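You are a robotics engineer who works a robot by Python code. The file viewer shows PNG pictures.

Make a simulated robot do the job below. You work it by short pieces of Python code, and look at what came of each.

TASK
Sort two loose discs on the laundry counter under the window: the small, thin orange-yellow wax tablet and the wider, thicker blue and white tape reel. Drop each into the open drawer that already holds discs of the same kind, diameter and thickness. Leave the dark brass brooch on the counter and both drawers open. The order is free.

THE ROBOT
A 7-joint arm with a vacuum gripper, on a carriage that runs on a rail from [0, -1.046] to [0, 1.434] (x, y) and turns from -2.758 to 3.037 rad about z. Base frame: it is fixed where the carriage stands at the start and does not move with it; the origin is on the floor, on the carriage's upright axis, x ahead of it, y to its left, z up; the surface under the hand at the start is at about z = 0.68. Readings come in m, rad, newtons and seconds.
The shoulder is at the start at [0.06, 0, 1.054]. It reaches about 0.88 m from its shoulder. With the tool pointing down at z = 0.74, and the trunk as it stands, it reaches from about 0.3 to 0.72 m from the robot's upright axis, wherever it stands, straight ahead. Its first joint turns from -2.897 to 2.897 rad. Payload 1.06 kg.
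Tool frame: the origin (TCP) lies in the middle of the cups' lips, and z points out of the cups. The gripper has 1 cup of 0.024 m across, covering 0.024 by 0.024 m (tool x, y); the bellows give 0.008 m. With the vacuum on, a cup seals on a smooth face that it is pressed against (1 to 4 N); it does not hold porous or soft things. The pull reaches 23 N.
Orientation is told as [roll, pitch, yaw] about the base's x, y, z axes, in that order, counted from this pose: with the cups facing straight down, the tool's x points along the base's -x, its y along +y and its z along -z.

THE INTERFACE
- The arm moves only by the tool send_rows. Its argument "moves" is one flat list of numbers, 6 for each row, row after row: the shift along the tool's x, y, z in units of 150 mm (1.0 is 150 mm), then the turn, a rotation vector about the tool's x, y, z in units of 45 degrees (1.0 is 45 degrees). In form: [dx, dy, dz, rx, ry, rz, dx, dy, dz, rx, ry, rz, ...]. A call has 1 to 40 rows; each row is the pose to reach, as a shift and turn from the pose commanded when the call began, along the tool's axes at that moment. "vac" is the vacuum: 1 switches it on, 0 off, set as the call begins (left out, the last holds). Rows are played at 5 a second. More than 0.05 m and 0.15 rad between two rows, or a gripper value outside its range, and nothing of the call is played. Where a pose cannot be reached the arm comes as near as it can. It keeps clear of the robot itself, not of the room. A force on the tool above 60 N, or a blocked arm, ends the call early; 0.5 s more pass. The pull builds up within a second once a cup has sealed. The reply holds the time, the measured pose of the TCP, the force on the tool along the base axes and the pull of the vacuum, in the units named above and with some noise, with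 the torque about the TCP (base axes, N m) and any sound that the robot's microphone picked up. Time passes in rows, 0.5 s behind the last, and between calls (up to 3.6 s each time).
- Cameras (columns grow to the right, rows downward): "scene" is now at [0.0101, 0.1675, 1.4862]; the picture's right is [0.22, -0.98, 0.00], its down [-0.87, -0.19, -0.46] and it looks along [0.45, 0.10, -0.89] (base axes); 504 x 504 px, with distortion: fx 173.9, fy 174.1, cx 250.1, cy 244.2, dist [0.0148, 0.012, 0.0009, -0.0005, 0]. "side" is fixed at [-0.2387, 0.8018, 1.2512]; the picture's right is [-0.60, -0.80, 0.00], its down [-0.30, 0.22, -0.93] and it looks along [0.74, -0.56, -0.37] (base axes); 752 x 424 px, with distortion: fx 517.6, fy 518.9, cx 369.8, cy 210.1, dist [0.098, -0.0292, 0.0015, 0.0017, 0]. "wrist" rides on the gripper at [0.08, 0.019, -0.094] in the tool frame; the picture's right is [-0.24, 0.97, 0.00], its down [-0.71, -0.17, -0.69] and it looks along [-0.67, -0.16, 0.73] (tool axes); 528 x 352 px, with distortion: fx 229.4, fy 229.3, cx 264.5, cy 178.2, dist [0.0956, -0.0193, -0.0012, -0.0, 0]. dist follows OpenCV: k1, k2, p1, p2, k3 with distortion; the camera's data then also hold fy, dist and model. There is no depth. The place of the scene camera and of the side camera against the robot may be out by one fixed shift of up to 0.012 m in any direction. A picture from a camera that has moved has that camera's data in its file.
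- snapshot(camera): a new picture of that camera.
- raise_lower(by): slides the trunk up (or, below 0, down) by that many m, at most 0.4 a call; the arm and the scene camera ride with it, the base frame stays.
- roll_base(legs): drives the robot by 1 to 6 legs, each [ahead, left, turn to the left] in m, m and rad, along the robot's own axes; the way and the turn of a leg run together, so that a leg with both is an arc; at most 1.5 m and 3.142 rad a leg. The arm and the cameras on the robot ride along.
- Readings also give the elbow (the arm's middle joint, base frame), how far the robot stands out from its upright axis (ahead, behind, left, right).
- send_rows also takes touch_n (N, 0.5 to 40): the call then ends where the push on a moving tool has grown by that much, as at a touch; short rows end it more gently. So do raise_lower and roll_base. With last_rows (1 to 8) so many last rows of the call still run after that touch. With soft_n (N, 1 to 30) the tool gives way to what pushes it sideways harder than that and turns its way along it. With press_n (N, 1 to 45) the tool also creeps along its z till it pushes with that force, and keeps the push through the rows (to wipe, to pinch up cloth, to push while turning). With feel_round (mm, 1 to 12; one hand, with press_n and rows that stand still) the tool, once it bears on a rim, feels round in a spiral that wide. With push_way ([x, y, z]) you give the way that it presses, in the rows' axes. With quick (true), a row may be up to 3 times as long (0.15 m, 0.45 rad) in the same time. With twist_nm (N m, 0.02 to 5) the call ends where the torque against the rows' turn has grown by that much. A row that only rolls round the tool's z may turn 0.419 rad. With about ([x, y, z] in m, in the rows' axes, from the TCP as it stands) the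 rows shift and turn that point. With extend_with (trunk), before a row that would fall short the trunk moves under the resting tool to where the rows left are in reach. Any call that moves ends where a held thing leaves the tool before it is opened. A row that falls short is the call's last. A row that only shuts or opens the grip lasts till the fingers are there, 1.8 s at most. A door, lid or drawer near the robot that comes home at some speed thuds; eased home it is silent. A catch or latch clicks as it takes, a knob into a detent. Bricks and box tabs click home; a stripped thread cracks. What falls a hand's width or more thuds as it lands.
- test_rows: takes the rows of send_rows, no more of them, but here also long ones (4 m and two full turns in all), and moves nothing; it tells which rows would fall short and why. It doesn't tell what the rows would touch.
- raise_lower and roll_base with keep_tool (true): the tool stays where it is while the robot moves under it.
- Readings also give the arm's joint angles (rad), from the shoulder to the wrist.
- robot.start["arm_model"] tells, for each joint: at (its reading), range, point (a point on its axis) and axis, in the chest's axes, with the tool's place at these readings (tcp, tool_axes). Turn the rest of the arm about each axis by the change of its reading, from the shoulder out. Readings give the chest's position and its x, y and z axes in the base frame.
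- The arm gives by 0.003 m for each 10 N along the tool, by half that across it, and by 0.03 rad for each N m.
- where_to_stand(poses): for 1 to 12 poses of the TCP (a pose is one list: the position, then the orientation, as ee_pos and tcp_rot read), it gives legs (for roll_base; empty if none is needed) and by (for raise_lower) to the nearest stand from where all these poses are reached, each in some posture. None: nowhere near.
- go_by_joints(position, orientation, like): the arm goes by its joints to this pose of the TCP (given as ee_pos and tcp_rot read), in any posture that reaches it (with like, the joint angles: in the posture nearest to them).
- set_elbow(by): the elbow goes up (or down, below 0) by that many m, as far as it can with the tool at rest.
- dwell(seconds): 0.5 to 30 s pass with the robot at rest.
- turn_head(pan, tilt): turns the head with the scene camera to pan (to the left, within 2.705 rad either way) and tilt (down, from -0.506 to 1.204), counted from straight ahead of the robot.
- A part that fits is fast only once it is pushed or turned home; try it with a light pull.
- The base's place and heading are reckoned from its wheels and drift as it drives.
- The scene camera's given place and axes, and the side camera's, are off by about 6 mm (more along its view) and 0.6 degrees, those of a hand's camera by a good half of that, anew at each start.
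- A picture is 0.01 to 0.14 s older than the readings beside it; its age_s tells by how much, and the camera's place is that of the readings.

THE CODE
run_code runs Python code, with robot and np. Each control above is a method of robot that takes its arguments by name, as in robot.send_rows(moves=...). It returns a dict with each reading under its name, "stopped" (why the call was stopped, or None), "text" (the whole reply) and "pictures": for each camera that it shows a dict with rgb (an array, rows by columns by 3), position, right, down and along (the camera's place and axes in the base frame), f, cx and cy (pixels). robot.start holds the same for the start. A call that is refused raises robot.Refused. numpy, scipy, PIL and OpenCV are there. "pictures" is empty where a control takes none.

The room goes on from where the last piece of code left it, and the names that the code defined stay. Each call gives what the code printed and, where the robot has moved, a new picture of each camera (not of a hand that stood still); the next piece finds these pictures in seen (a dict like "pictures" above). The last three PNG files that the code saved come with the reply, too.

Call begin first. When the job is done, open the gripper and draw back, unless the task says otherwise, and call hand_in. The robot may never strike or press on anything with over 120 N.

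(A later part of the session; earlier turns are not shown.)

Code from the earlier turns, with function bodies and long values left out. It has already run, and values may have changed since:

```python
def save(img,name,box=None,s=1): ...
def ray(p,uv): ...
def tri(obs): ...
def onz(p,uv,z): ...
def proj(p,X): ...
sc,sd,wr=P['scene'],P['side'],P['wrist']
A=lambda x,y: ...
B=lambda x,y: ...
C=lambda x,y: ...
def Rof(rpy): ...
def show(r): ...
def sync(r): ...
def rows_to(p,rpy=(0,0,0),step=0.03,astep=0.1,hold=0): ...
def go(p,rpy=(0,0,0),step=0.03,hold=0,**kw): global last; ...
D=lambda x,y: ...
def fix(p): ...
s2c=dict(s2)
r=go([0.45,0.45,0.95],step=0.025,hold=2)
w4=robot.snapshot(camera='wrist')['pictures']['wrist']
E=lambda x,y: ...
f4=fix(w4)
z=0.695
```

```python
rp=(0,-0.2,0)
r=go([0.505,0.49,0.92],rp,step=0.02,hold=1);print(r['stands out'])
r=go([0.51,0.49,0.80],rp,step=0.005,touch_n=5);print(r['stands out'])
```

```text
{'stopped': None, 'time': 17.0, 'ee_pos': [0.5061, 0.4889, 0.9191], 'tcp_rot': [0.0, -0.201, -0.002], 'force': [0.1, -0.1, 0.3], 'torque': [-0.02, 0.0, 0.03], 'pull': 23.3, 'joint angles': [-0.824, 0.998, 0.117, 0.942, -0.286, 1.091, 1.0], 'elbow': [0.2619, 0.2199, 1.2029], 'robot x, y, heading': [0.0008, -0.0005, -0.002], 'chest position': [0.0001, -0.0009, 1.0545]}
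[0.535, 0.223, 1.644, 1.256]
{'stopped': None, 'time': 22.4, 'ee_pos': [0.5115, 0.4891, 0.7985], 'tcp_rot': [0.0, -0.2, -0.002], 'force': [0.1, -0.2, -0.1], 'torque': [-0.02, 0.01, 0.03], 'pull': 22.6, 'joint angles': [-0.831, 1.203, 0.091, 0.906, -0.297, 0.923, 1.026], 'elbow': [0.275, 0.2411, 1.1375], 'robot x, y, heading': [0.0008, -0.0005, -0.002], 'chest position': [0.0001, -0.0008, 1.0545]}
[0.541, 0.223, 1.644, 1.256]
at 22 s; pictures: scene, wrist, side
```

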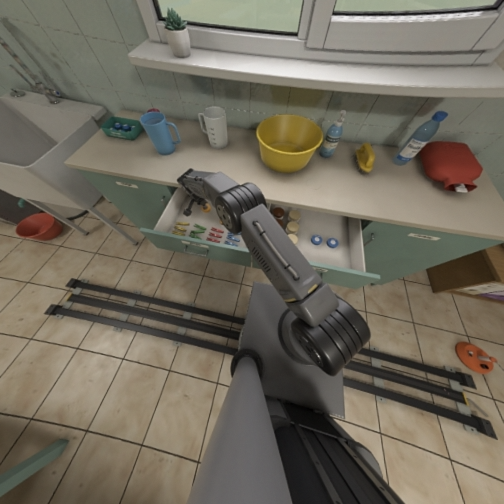

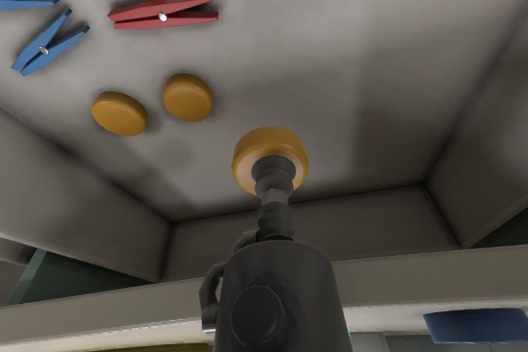

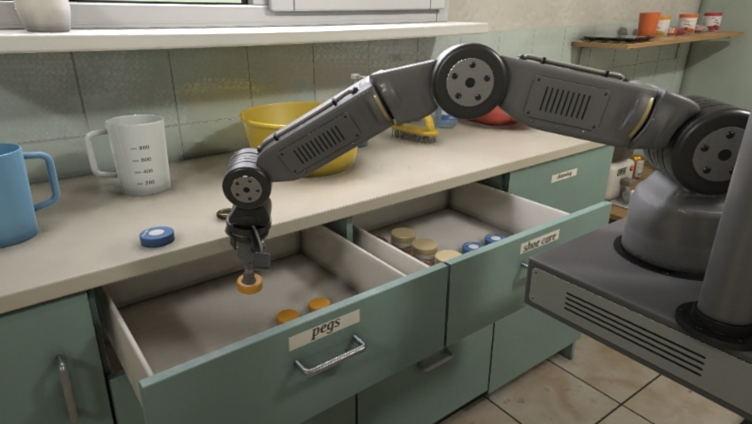

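```python
r=go([0.512,0.49,0.72],rp,step=0.005,touch_n=5);print(r['stands out'])
if not r['stopped']:
    r=go([0.512,0.49,0.688],rp,step=0.0015,touch_n=2.5)
```

```text
{'stopped': None, 'time': 26.2, 'ee_pos': [0.5126, 0.4907, 0.7189], 'tcp_rot': [0.0, -0.2, -0.002], 'force': [-0.1, 0.1, -0.1], 'torque': [0.0, 0.01, 0.02], 'pull': 23.1, 'joint angles': [-0.84, 1.391, 0.075, 0.775, -0.297, 0.864, 1.031], 'elbow': [0.2803, 0.2491, 1.0785], 'robot x, y, heading': [0.0008, -0.0005, -0.002], 'chest position': [0.0001, -0.0008, 1.0545]}
[0.543, 0.223, 1.644, 1.256]
time: 30.1
ee_pos: [0.5128, 0.4898, 0.698]
tcp_rot: [0.0, -0.2, -0.002]
force: [0.4, 0.5, 1.5]
torque: [-0.01, 0.02, 0.0]
pull: 23.1
joint angles: [-0.843, 1.452, 0.073, 0.719, -0.295, 0.859, 1.03]
elbow: [0.2847, 0.2519, 1.0564]
joints allow a turn about the tool's z of: [2.269, -4.189]
trunk travel left (down, up): [-0.461, 0.129]
robot x, y, heading: [0.0008, -0.0005, -0.002]
stands out: [0.542, 0.223, 1.644, 1.256]
chest position: [0.0001, -0.0008, 1.0544]
chest axes: [[1.0, 0.0, 0.0], [0.0, 1.0, 0.0], [0.0, 0.0, 1.0]]
head pan, tilt: [0.222, 1.093]
stopped in row 17: the force on the tool changed by as much as was asked; the commanded pose now lies on the row's line, as far along as the tool got
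at 30 s; pictures: scene, wrist, side
```

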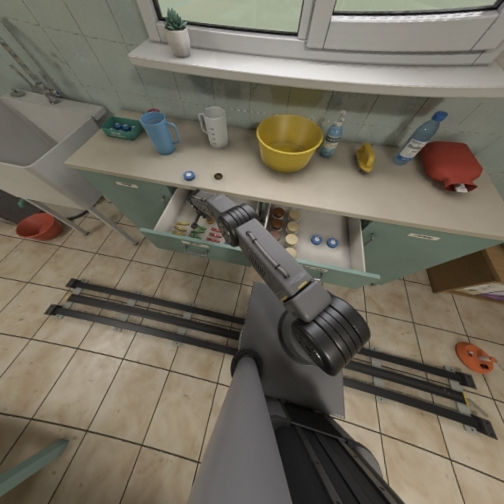

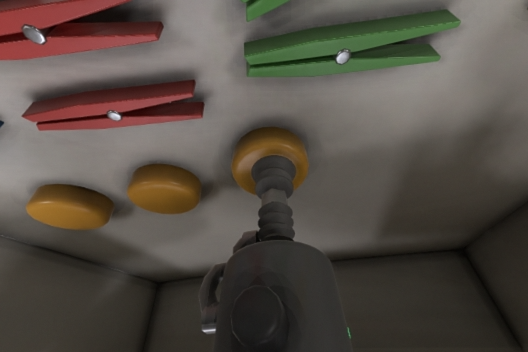

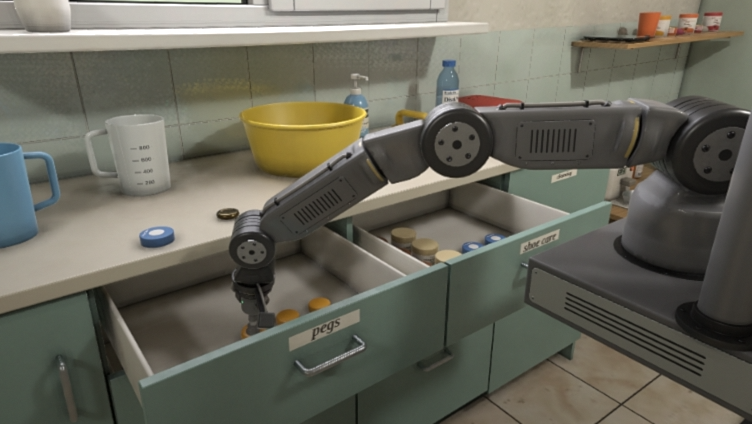

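```python
r=robot.send_rows(moves=[0]*6*5,vac=0);show(r)
r=go([0.508,0.49,0.74],rp,step=0.006)
save(r['pictures']['wrist']['rgb'],'a.png',None,2)
r=go([0.495,0.49,0.96],rp,step=0.02)
```

```text
{'stopped': None, 'time': 31.8, 'ee_pos': [0.5128, 0.4898, 0.698], 'tcp_rot': [0.0, -0.2, -0.002], 'force': [-0.2, 0.1, 0.7], 'torque': [0.0, 0.02, 0.0], 'pull': 0.1, 'joint angles': [-0.843, 1.452, 0.073, 0.721, -0.295, 0.859, 1.03], 'elbow': [0.2847, 0.2519, 1.0564], 'robot x, y, heading': [0.0008, -0.0005, -0.002], 'chest position': [0.0001, -0.0008, 1.0545]}
{'stopped': None, 'time': 33.8, 'ee_pos': [0.5086, 0.4903, 0.7406], 'tcp_rot': [0.0, -0.2, -0.002], 'force': [-0.1, 0.0, -0.2], 'torque': [0.01, 0.0, -0.01], 'pull': 0.2, 'joint angles': [-0.845, 1.323, 0.07, 0.85, -0.291, 0.859, 1.038], 'elbow': [0.2778, 0.2504, 1.0982], 'robot x, y, heading': [0.0008, -0.0005, -0.002], 'chest position': [0.0001, -0.0008, 1.0544]}
Traceback (most recent call last):
  File "code12", line 4, in <module>
    save(r['pictures']['wrist']['rgb'],'a.png',None,2)
         ~~~~~~~~~~~~~^^^^^^^^^
KeyError: 'wrist'
at 34 s; pictures: scene, wrist, side
```

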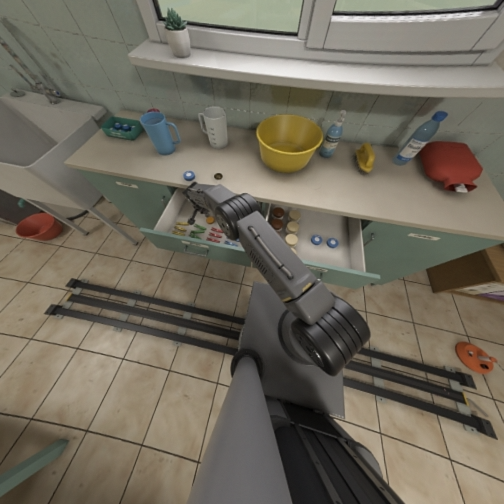

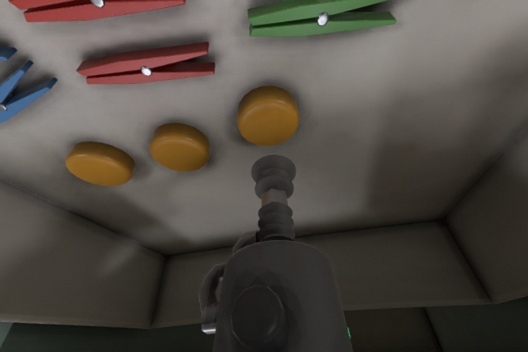

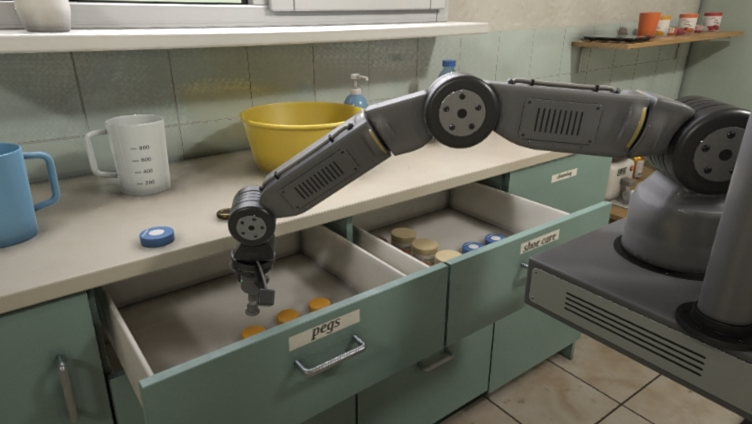

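```python
r=go([0.495,0.49,0.97],rp,step=0.02)
r=go([0.46,0.15,1.0],(0,0,0),step=0.03)
r=robot.roll_base(legs=[[0,0.45,0]]);print(r['text']);last=r;sync(r)
```

```text
{'stopped': None, 'time': 36.5, 'ee_pos': [0.496, 0.4914, 0.9711], 'tcp_rot': [0.0, -0.2, -0.002], 'force': [0.1, 0.5, 0.8], 'torque': [-0.01, 0.05, 0.0], 'pull': 0.0, 'joint angles': [-0.848, 0.922, 0.091, 0.93, -0.246, 1.176, 0.983], 'elbow': [0.2471, 0.2187, 1.2262], 'robot x, y, heading': [0.0008, -0.0005, -0.002], 'chest position': [0.0002, -0.0007, 1.0544]}
{'stopped': None, 'time': 39.4, 'ee_pos': [0.4589, 0.1508, 0.9993], 'tcp_rot': [0.005, 0.001, 0.004], 'force': [-0.6, 0.2, -0.8], 'torque': [0.01, -0.02, 0.0], 'pull': 0.1, 'joint angles': [-0.291, 0.257, 0.075, 1.925, -0.019, 0.962, 0.372], 'elbow': [0.1744, 0.0354, 1.3659], 'robot x, y, heading': [0.0008, -0.0005, -0.002], 'chest position': [0.0001, -0.0006, 1.0544]}
time: 42.3
ee_pos: [0.4587, 0.5979, 1.0006]
tcp_rot: [0.003, 0.001, 0.005]
force: [0.2, 0.1, 0.2]
torque: [-0.03, 0.0, 0.03]
pull: 0.1
joint angles: [-0.291, 0.257, 0.077, 1.923, -0.021, 0.962, 0.375]
elbow: [0.1729, 0.4847, 1.3648]
trunk travel left (down, up): [-0.461, 0.129]
robot x, y, heading: [0.0013, 0.4455, 0.003]
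stands out: [0.513, 0.223, 1.199, 1.702]
chest position: [0.0005, 0.445, 1.0547]
chest axes: [[1.0, 0.003, 0.0001], [-0.003, 1.0, 0.0001], [-0.0001, -0.0001, 1.0]]
head pan, tilt: [0.222, 1.093]
at 42 s; pictures: scene, wrist, side
```

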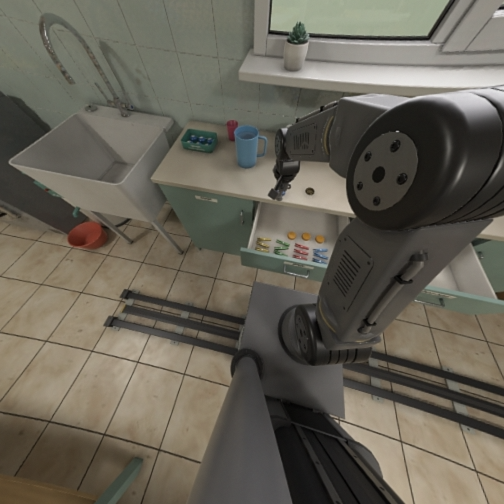

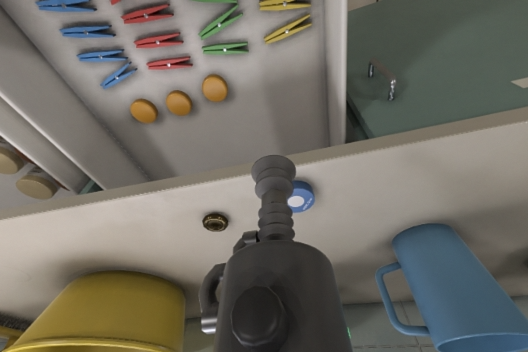

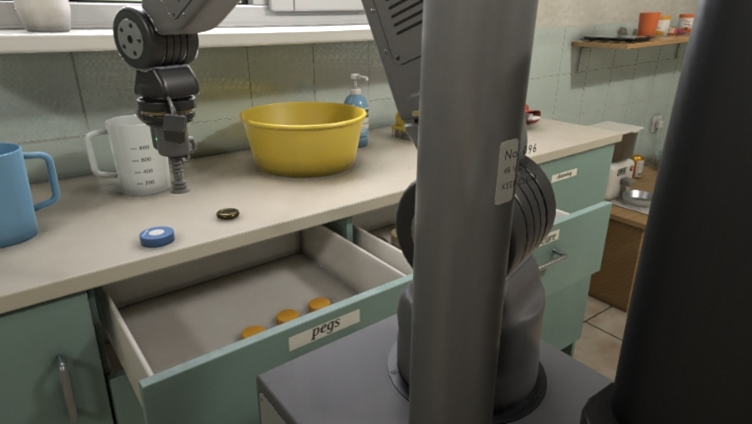

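```python
w5=fix(seen['wrist'])
print('jug handle',tri([(w5,(379,272)),(s2c,(37,206))]),tri([(w5,(398,328)),(s2c,(47,156))]))
print('jug base',onz(w5,(415,224),0.862))
print('reel',onz(w5,(296,201),0.878))
r=go([0.61,0.597,0.95],hold=2)
w6=robot.snapshot(camera='wrist')['pictures']['wrist'];save(w6['rgb'],'a.png',(200,50,340,230),6)
```

```text
jug handle (array([0.9047, 0.7348, 0.8674]), [0.0029, 0.0029]) (array([0.8132, 0.7086, 0.9852]), [0.0008, 0.0008])
jug base [0.74370782 0.7759353  0.862     ]
reel [0.62554711 0.5988814  0.878     ]
{'stopped': None, 'time': 44.0, 'ee_pos': [0.6089, 0.596, 0.9497], 'tcp_rot': [0.003, 0.003, 0.005], 'force': [0.1, -0.4, -0.8], 'torque': [0.01, -0.03, 0.03], 'pull': 0.1, 'joint angles': [-0.232, 0.719, 0.049, 1.346, -0.035, 1.08, 0.283], 'elbow': [0.298, 0.5044, 1.2795], 'robot x, y, heading': [0.0014, 0.4459, 0.003], 'chest position': [0.0005, 0.4455, 1.0547]}
at 44 s; pictures: scene, wrist, side, a.png
```

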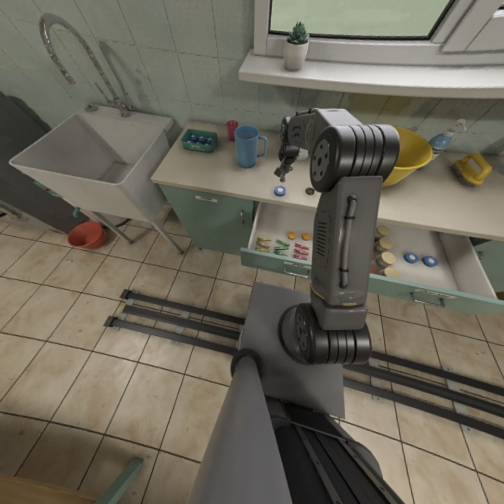

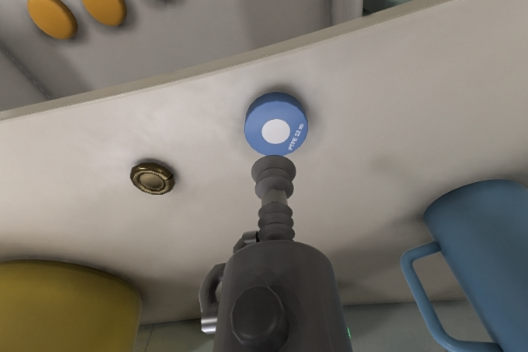

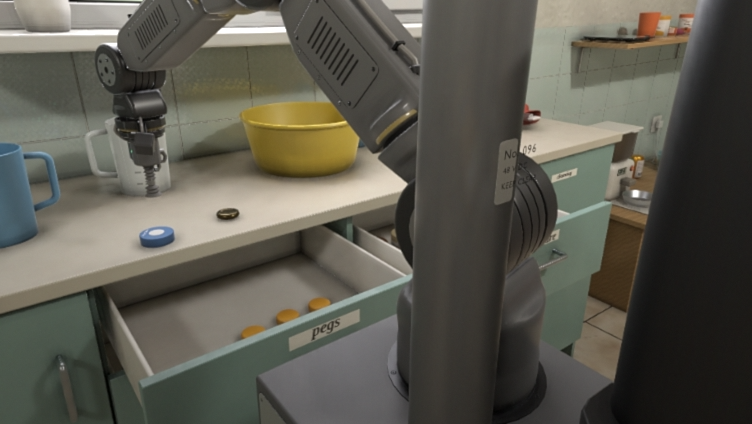

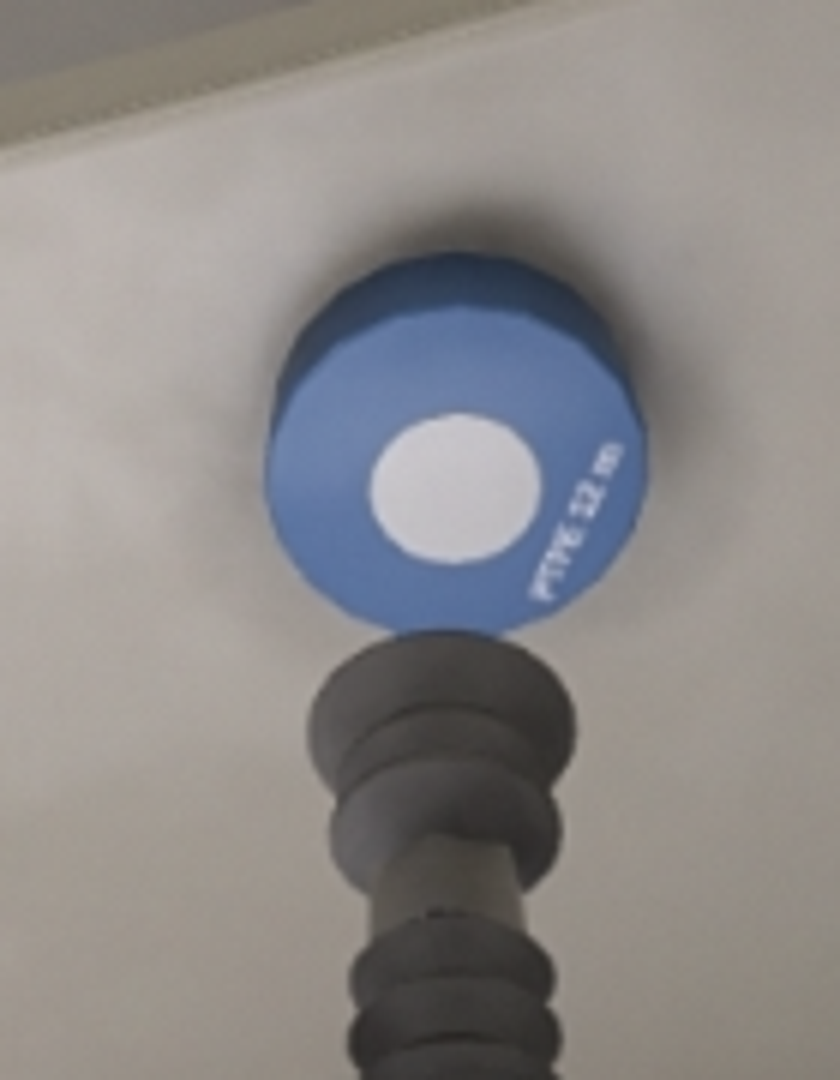

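```python
f6=fix(w6)
print(tri([(f6,D(456,488)),(w5,(296,201))]),tri([(f6,D(456,488)),(s2c,B(191,330))]))
c=onz(f6,D(456,488),0.878);print(c,np.linalg.norm(onz(f6,D(265,480),0.878)-onz(f6,D(649,465),0.878)))
r=go([c[0],c[1],0.897],hold=2)
w7=robot.snapshot(camera='wrist')['pictures']['wrist'];s3=robot.snapshot(camera='side')['pictures']['side']
save(w7['rgb'],'a.png',(200,80,340,230),6);save(s3['rgb'],'b.png',(115,180,195,260),10)
```

```text
(array([0.6321, 0.5979, 0.8724]), [0.0007, 0.0007]) (array([0.6294, 0.5979, 0.8772]), [0.0003, 0.0003])
[0.62883125 0.5977066  0.878     ] 0.05165311740483388
{'stopped': None, 'time': 44.9, 'ee_pos': [0.6301, 0.597, 0.8949], 'tcp_rot': [0.003, 0.003, 0.005], 'force': [0.3, -0.3, 0.2], 'torque': [0.04, 0.0, 0.01], 'pull': 0.1, 'joint angles': [-0.229, 0.855, 0.044, 1.271, -0.037, 1.019, 0.274], 'elbow': [0.3257, 0.5111, 1.2428], 'robot x, y, heading': [0.0014, 0.4459, 0.003], 'chest position': [0.0004, 0.4455, 1.0547]}
at 45 s; pictures: scene, wrist, side, a.png, b.png
```

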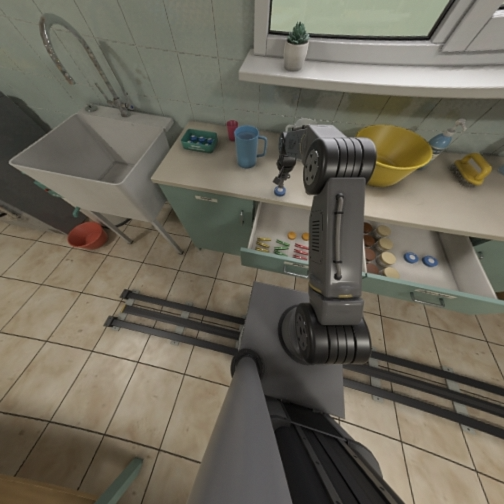

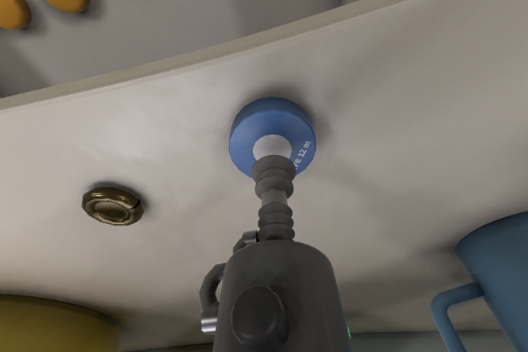

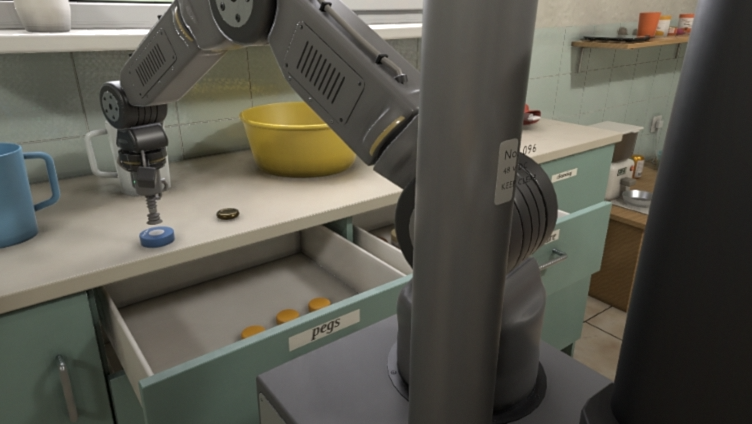

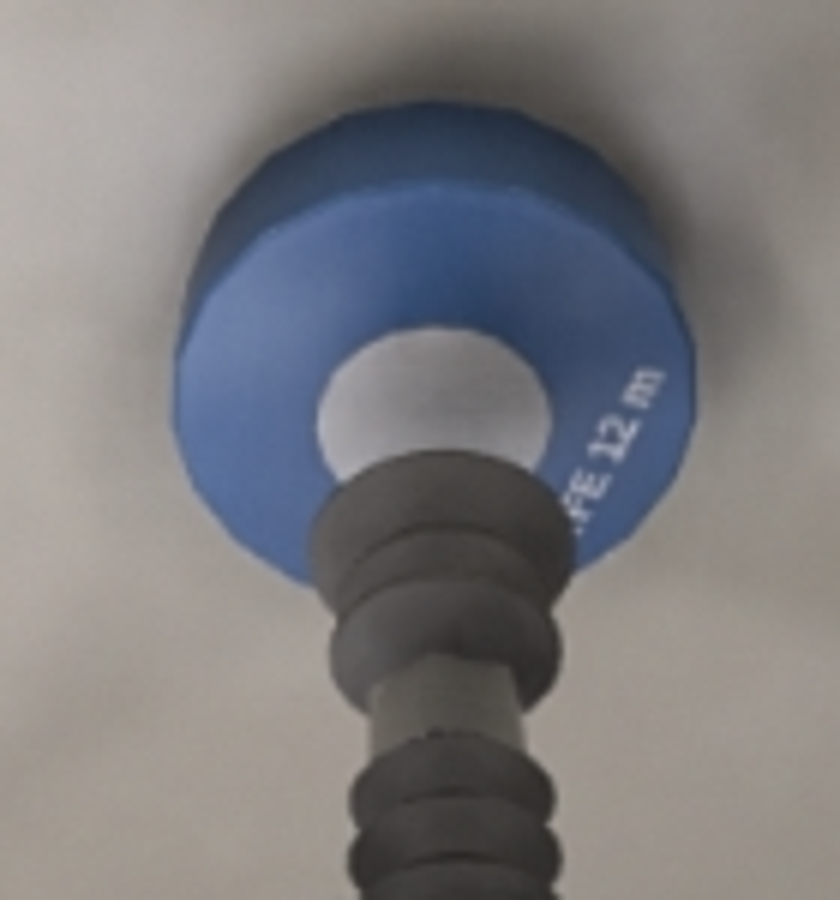

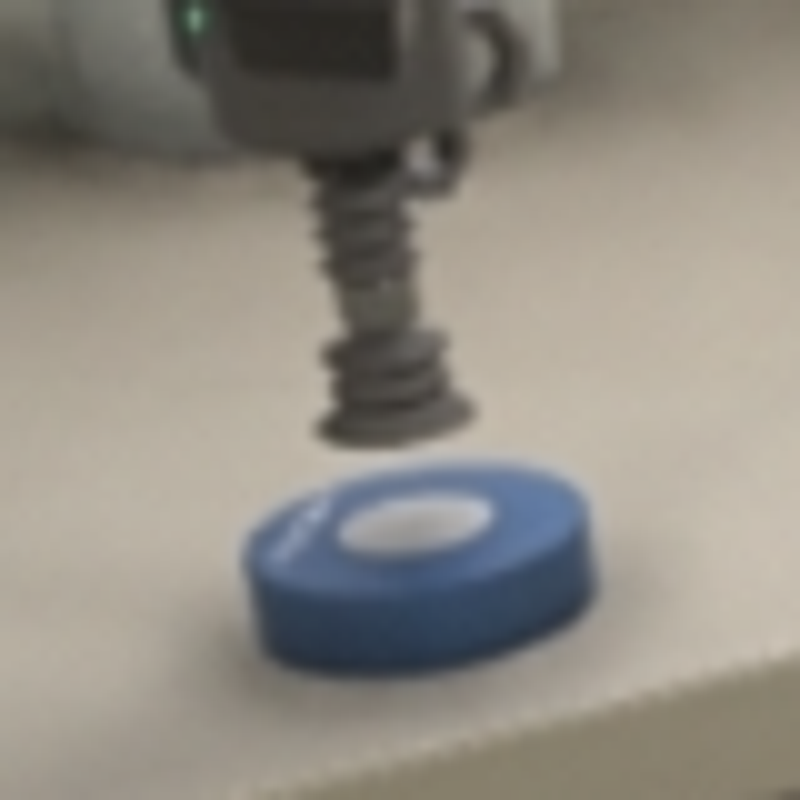

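```python
r=go([c[0],c[1]-0.0005,0.868],step=0.002,touch_n=3,vac=1)
r=robot.dwell(seconds=1.0);show(r)
```

```text
time: 47.8
ee_pos: [0.6286, 0.5975, 0.8758]
tcp_rot: [0.002, 0.0, -0.004]
force: [-0.7, -1.5, 0.6]
torque: [-0.01, -0.04, -0.04]
pull: 22.9
joint angles: [-0.23, 0.88, 0.042, 1.283, -0.037, 0.981, 0.283]
elbow: [0.33, 0.5108, 1.2369]
joints allow a turn about the tool's z of: [3.142, -3.665]
trunk travel left (down, up): [-0.461, 0.129]
robot x, y, heading: [0.0014, 0.4459, 0.003]
stands out: [0.681, 0.223, 1.199, 1.702]
chest position: [0.0006, 0.4455, 1.0546]
chest axes: [[1.0, 0.003, 0.0], [-0.003, 1.0, 0.0], [0.0, 0.0, 1.0]]
head pan, tilt: [0.222, 1.093]
stopped in row 12: the force on the tool changed by as much as was asked; the commanded pose now lies on the row's line, as far along as the tool got
{'stopped': None, 'time': 48.8, 'ee_pos': [0.6286, 0.5977, 0.8758], 'tcp_rot': [0.002, 0.0, -0.004], 'force': [0.3, 0.2, -0.3], 'torque': [-0.01, -0.05, -0.01], 'pull': 22.9, 'joint angles': [-0.23, 0.881, 0.042, 1.281, -0.037, 0.981, 0.283], 'elbow': [0.3307, 0.5126, 1.2378], 'robot x, y, heading': [0.0014, 0.4459, 0.003], 'chest position': [0.0007, 0.4455, 1.0547]}
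at 49 s; pictures: scene, wrist, side
```

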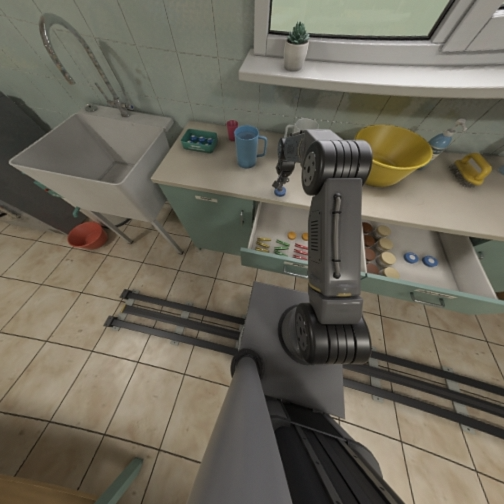

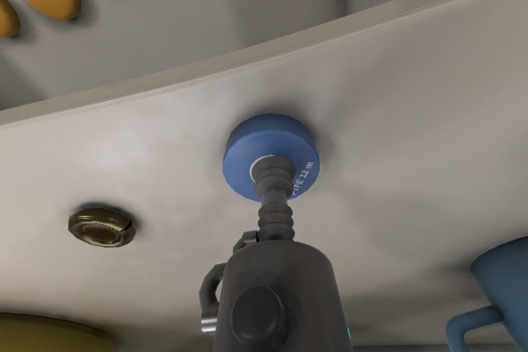

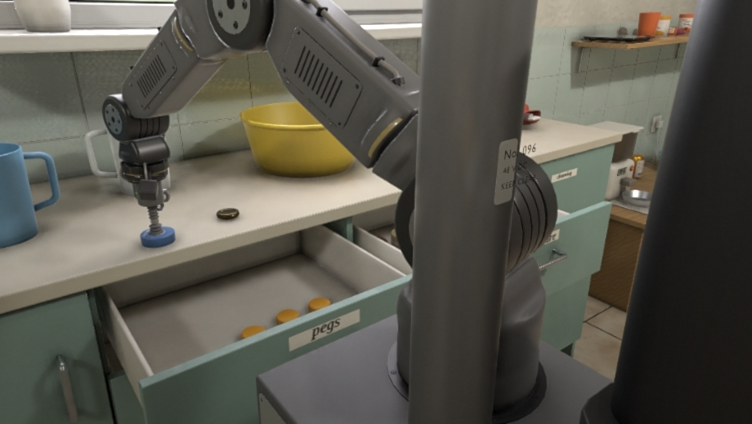

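```python
r=go([0.625,0.597,0.95],step=0.012)
r=go([0.46,0.50,0.98],step=0.02)
r=robot.roll_base(legs=[[0,-0.446,0]]);show(r);last=r;sync(r)
r=go([0.46,-0.11,0.93],step=0.02,hold=2)
w8=robot.snapshot(camera='wrist')['pictures']['wrist'];save(w8['rgb'],'a.png',None,2.5)
```

```text
{'stopped': None, 'time': 50.6, 'ee_pos': [0.625, 0.5958, 0.9506], 'tcp_rot': [0.002, 0.0, 0.006], 'force': [0.2, -0.4, 0.4], 'torque': [-0.02, -0.01, -0.02], 'pull': 22.6, 'joint angles': [-0.229, 0.764, 0.045, 1.262, -0.033, 1.115, 0.274], 'elbow': [0.3084, 0.5074, 1.2673], 'robot x, y, heading': [0.0014, 0.4459, 0.003], 'chest position': [-0.0006, 0.445, 1.0546]}
{'stopped': None, 'time': 53.0, 'ee_pos': [0.4588, 0.4978, 0.9793], 'tcp_rot': [0.002, 0.0, 0.006], 'force': [-0.1, -1.1, 0.8], 'torque': [0.02, 0.01, -0.01], 'pull': 22.7, 'joint angles': [-0.101, 0.225, 0.028, 2.032, -0.005, 0.885, 0.129], 'elbow': [0.17, 0.4588, 1.3667], 'robot x, y, heading': [0.0014, 0.4459, 0.003], 'chest position': [-0.0006, 0.4449, 1.0546]}
{'stopped': None, 'time': 55.9, 'ee_pos': [0.4595, 0.0507, 0.9791], 'tcp_rot': [-0.007, -0.003, 0.009], 'force': [-0.4, 0.5, -0.5], 'torque': [0.02, 0.0, -0.01], 'pull': 22.8, 'joint angles': [-0.108, 0.225, 0.028, 2.03, -0.016, 0.885, 0.141], 'elbow': [0.1688, 0.0112, 1.369], 'robot x, y, heading': [-0.0011, -0.0047, -0.003], 'chest position': [0.0001, -0.0033, 1.0534]}
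{'stopped': None, 'time': 58.7, 'ee_pos': [0.4596, -0.1104, 0.9306], 'tcp_rot': [0.005, 0.001, 0.0], 'force': [-0.1, 0.6, 0.0], 'torque': [0.02, -0.02, -0.02], 'pull': 23.5, 'joint angles': [0.194, 0.346, -0.082, 2.033, 0.044, 0.768, -0.297], 'elbow': [0.2046, -0.035, 1.3543], 'robot x, y, heading': [-0.0003, -0.0021, -0.0], 'chest position': [0.0001, -0.0037, 1.0534]}
at 59 s; pictures: scene, wrist, side, a.png
```

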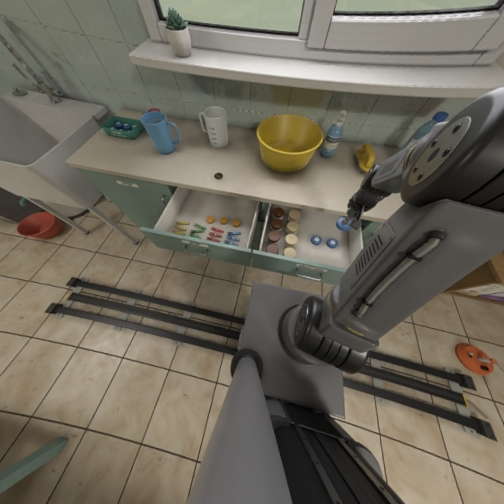

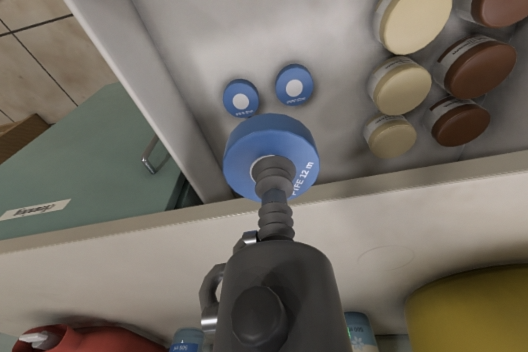

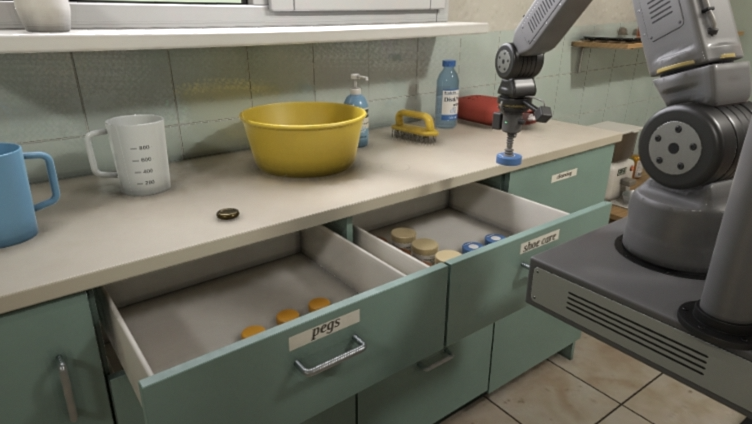

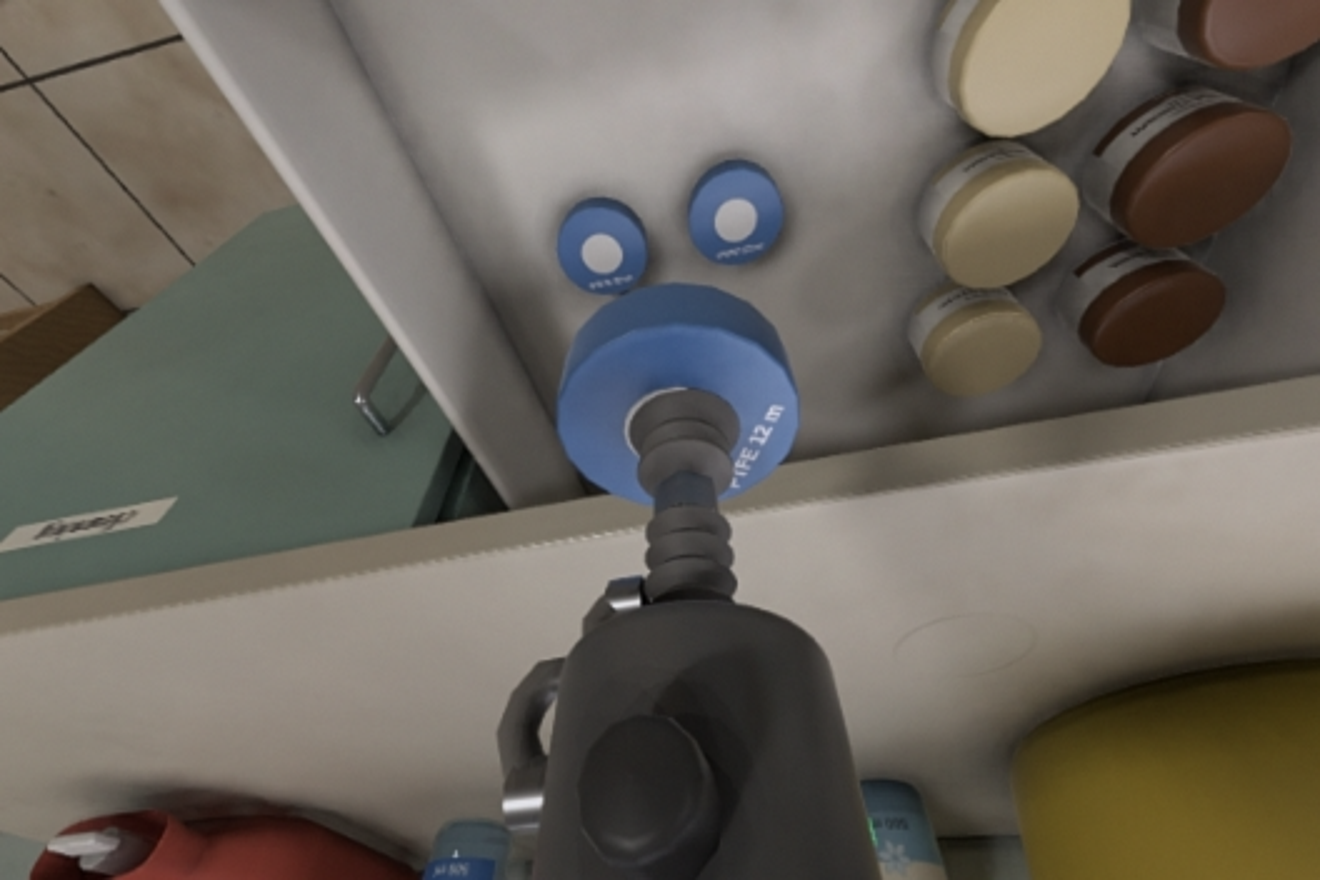

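```python
f8=fix(w8)
print(tri([(f8,E(735,219)),(s2c,B(982,363))]),tri([(f8,E(600,253)),(s2c,B(1038,343))]))
print('diam',np.linalg.norm(onz(f8,E(688,215),0.696)-onz(f8,E(784,212),0.696)),np.linalg.norm(onz(f8,E(557,247),0.696)-onz(f8,E(648,246),0.696)))
print('jar',tri([(f8,E(1010,225)),(s2c,B(862,358))]))
print('wall',onz(f8,E(410,150),0.68),onz(f8,E(290,180),0.82))
for uv in [(1000,382),(1200,295),(1320,258)]: print('front top',onz(s2c,B(*uv),0.83))
print(robot.test_rows(moves=rows_to([0.45,-0.11,0.70],(0,0,-1.0)))['text'])
r=go([0.45,-0.11,0.90],(0,0,-1.0),hold=1)
```

```text
(array([ 0.5159, -0.0848,  0.6983]), [0.0009, 0.0009]) (array([ 0.5162, -0.1646,  0.6979]), [0.0001, 0.0001])
diam 0.05340465969517857 0.05304053294853156
jar (array([0.5424, 0.0474, 0.7295]), [0.0024, 0.0024])
wall [ 0.44741208 -0.25039178  0.68      ] [ 0.41986923 -0.22920352  0.82      ]
front top [0.30411004 0.14097557 0.83      ]
front top [ 0.31683665 -0.11097476  0.83      ]
front top [ 0.30616069 -0.26624539  0.83      ]
every row is in reach
{'stopped': None, 'time': 61.0, 'ee_pos': [0.4504, -0.1097, 0.9007], 'tcp_rot': [0.005, 0.002, -0.999], 'force': [0.6, 0.5, -0.4], 'torque': [-0.02, 0.03, 0.0], 'pull': 23.0, 'joint angles': [0.033, 0.396, -0.272, 2.084, 0.173, 0.682, 0.585], 'elbow': [0.2197, -0.0192, 1.3474], 'robot x, y, heading': [-0.0003, -0.0021, -0.0], 'chest position': [0.0001, -0.0036, 1.0534]}
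at 61 s; pictures: scene, wrist, side
```

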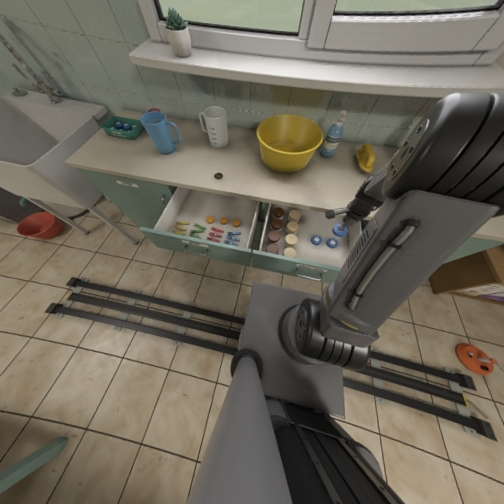

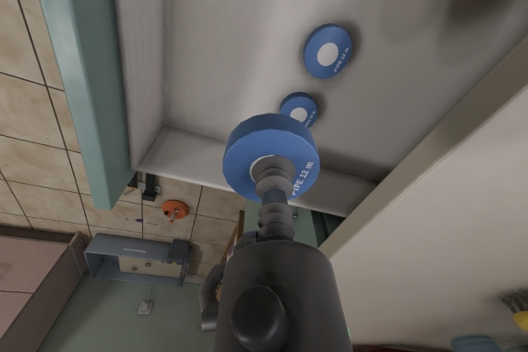

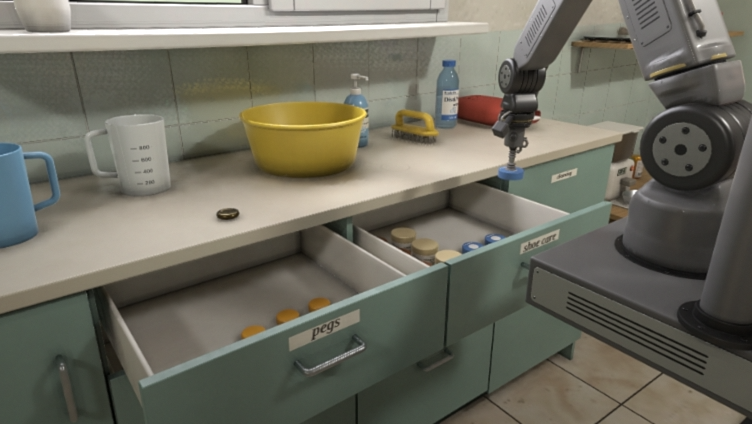

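```python
rq=(0,0,-1.0)
r=go([0.447,-0.115,0.72],rq,step=0.005,touch_n=5)
if not r['stopped']:
    r=go([0.447,-0.115,0.686],rq,step=0.0015,touch_n=2.5)
```

```text
{'stopped': None, 'time': 68.9, 'ee_pos': [0.4462, -0.1136, 0.7208], 'tcp_rot': [0.004, 0.002, -0.997], 'force': [0.7, -0.2, -0.4], 'torque': [0.01, 0.0, 0.03], 'pull': 22.9, 'joint angles': [0.188, 0.859, -0.106, 2.019, 0.311, 0.279, 0.445], 'elbow': [0.3307, -0.0582, 1.2427], 'robot x, y, heading': [-0.0003, -0.0021, -0.0], 'chest position': [-0.0, -0.0037, 1.0534]}
time: 73.1
ee_pos: [0.4466, -0.1136, 0.6948]
tcp_rot: [0.004, 0.002, -0.997]
force: [0.8, -0.5, 0.4]
torque: [0.0, 0.01, 0.0]
pull: 22.8
joint angles: [0.206, 0.929, -0.087, 1.988, 0.318, 0.239, 0.436]
elbow: [0.3421, -0.0622, 1.2252]
joints allow a turn about the tool's z of: [3.316, -4.712]
trunk travel left (down, up): [-0.461, 0.129]
robot x, y, heading: [-0.0003, -0.0021, -0.0]
stands out: [0.501, 0.223, 1.648, 1.253]
chest position: [0.0001, -0.0037, 1.0533]
chest axes: [[1.0, 0.006, 0.0], [-0.006, 1.0, 0.0], [0.0, 0.0, 1.0]]
head pan, tilt: [0.222, 1.093]
stopped in row 19: the force on the tool changed by as much as was asked; the commanded pose now lies on the row's line, as far along as the tool got
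at 73 s; pictures: scene, wrist, side
```

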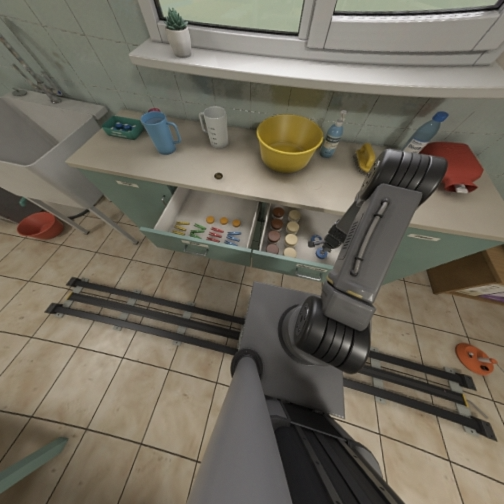

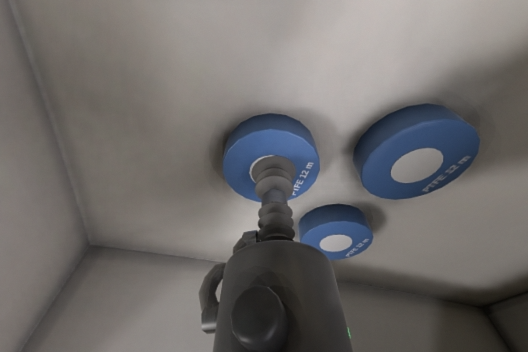

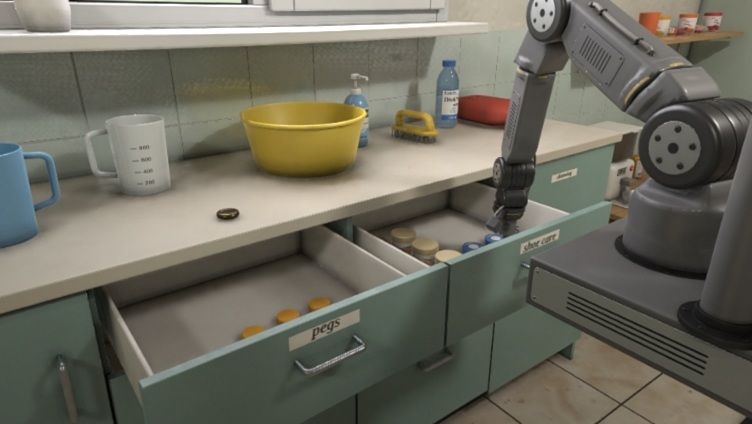

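```python
r=robot.send_rows(moves=[0]*6*5,vac=0);show(r)
r=go([0.447,-0.114,0.74],rq,step=0.006)
save(robot.snapshot(camera='wrist')['pictures']['wrist']['rgb'],'a.png',None,2)
r=go([0.447,-0.114,0.98],rq,step=0.02)
r=go([0.43,-0.137,1.15],(0,0,0),step=0.02,hold=2)
s9=robot.snapshot(camera='scene')['pictures']['scene'];save(s9['rgb'],'b.png',(120,90,400,300),4)
s10=robot.snapshot(camera='side')['pictures']['side']
save(np.abs(s10['rgb'].astype(int)-sd['rgb']).clip(0,85).astype(np.uint8)*3,'c.png',None,1.5)
```

```text
{'stopped': None, 'time': 75.3, 'ee_pos': [0.4467, -0.1136, 0.695], 'tcp_rot': [0.004, 0.002, -0.997], 'force': [0.1, 0.9, 0.0], 'torque': [-0.02, -0.03, -0.02], 'pull': 0.0, 'joint angles': [0.206, 0.929, -0.087, 1.988, 0.318, 0.239, 0.436], 'elbow': [0.3421, -0.0622, 1.2252], 'robot x, y, heading': [-0.0003, -0.0021, -0.0], 'chest position': [0.0001, -0.0037, 1.0534]}
{'stopped': None, 'time': 77.2, 'ee_pos': [0.4474, -0.1134, 0.7405], 'tcp_rot': [-0.007, 0.006, -1.006], 'force': [-0.6, 0.5, 0.1], 'torque': [0.03, 0.01, 0.0], 'pull': 0.0, 'joint angles': [0.161, 0.803, -0.136, 2.035, 0.307, 0.328, 0.464], 'elbow': [0.3211, -0.0483, 1.2576], 'robot x, y, heading': [-0.0003, -0.0021, -0.0], 'chest position': [-0.0, -0.0036, 1.0534]}
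{'stopped': None, 'time': 80.1, 'ee_pos': [0.4479, -0.1142, 0.9819], 'tcp_rot': [-0.006, 0.003, -1.006], 'force': [-0.1, -0.1, -0.5], 'torque': [0.01, 0.01, 0.01], 'pull': 0.0, 'joint angles': [-0.012, 0.234, -0.325, 2.026, 0.093, 0.902, 0.649], 'elbow': [0.1731, -0.0135, 1.3688], 'robot x, y, heading': [-0.0003, -0.0021, -0.0], 'chest position': [0.0002, -0.0037, 1.0533]}
{'stopped': None, 'time': 82.6, 'ee_pos': [0.4315, -0.1357, 1.1512], 'tcp_rot': [-0.004, 0.007, -0.006], 'force': [-0.5, 0.1, -0.3], 'torque': [-0.03, 0.0, 0.0], 'pull': 0.0, 'joint angles': [0.068, 0.033, -0.284, 1.745, 0.002, 1.37, -0.342], 'elbow': [0.1082, -0.0171, 1.384], 'robot x, y, heading': [-0.0003, -0.0021, -0.0], 'chest position': [0.0002, -0.0037, 1.0533]}
at 83 s; pictures: scene, wrist, side, a.png, b.png, c.png
```

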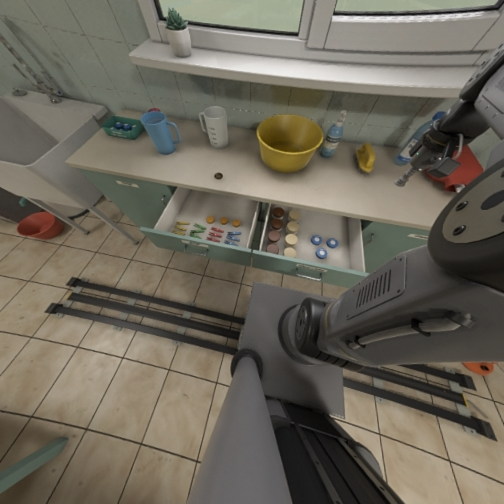

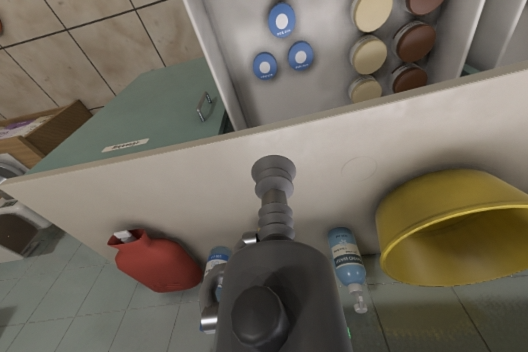

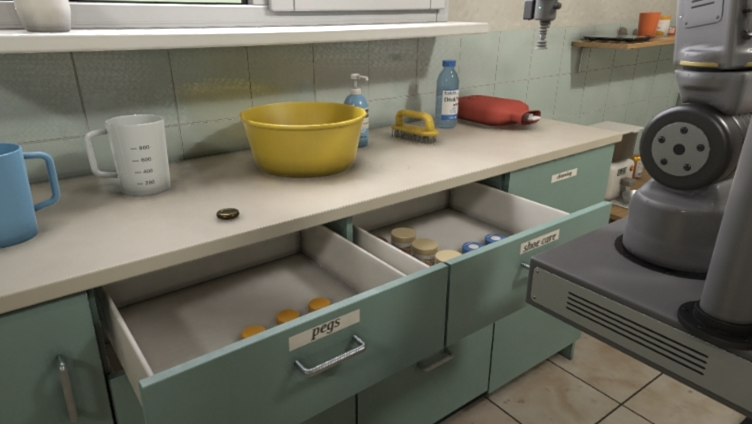

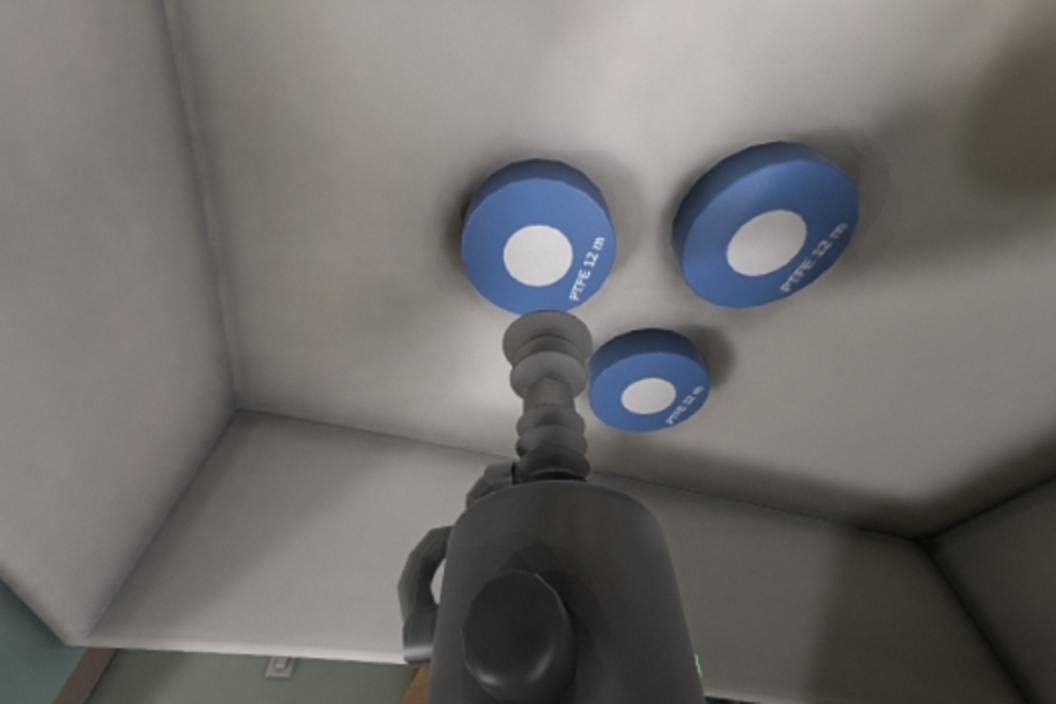

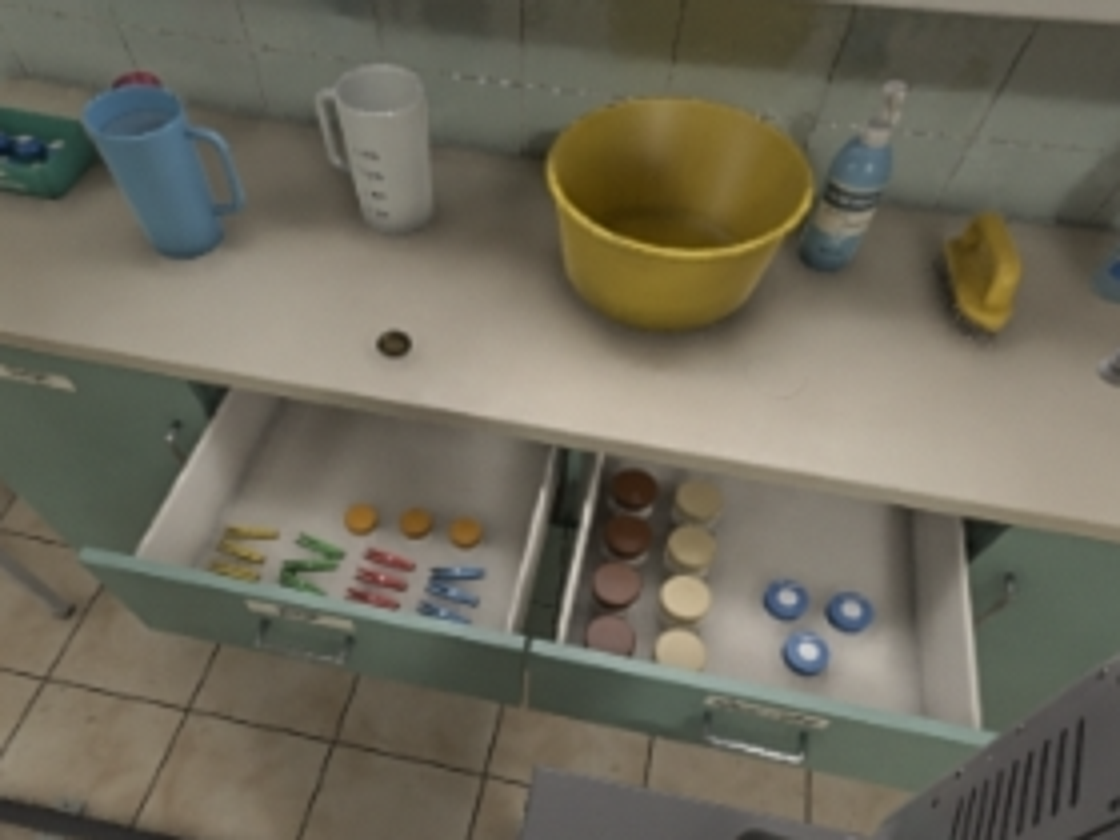

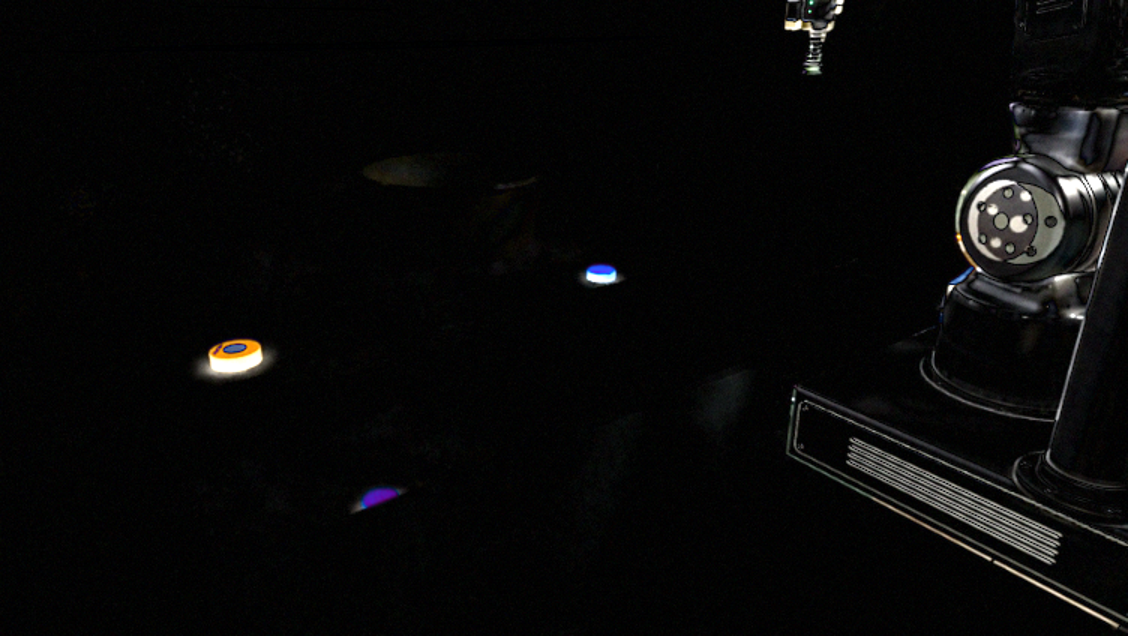

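Request:
hand_in()

```text
Handed in.
```

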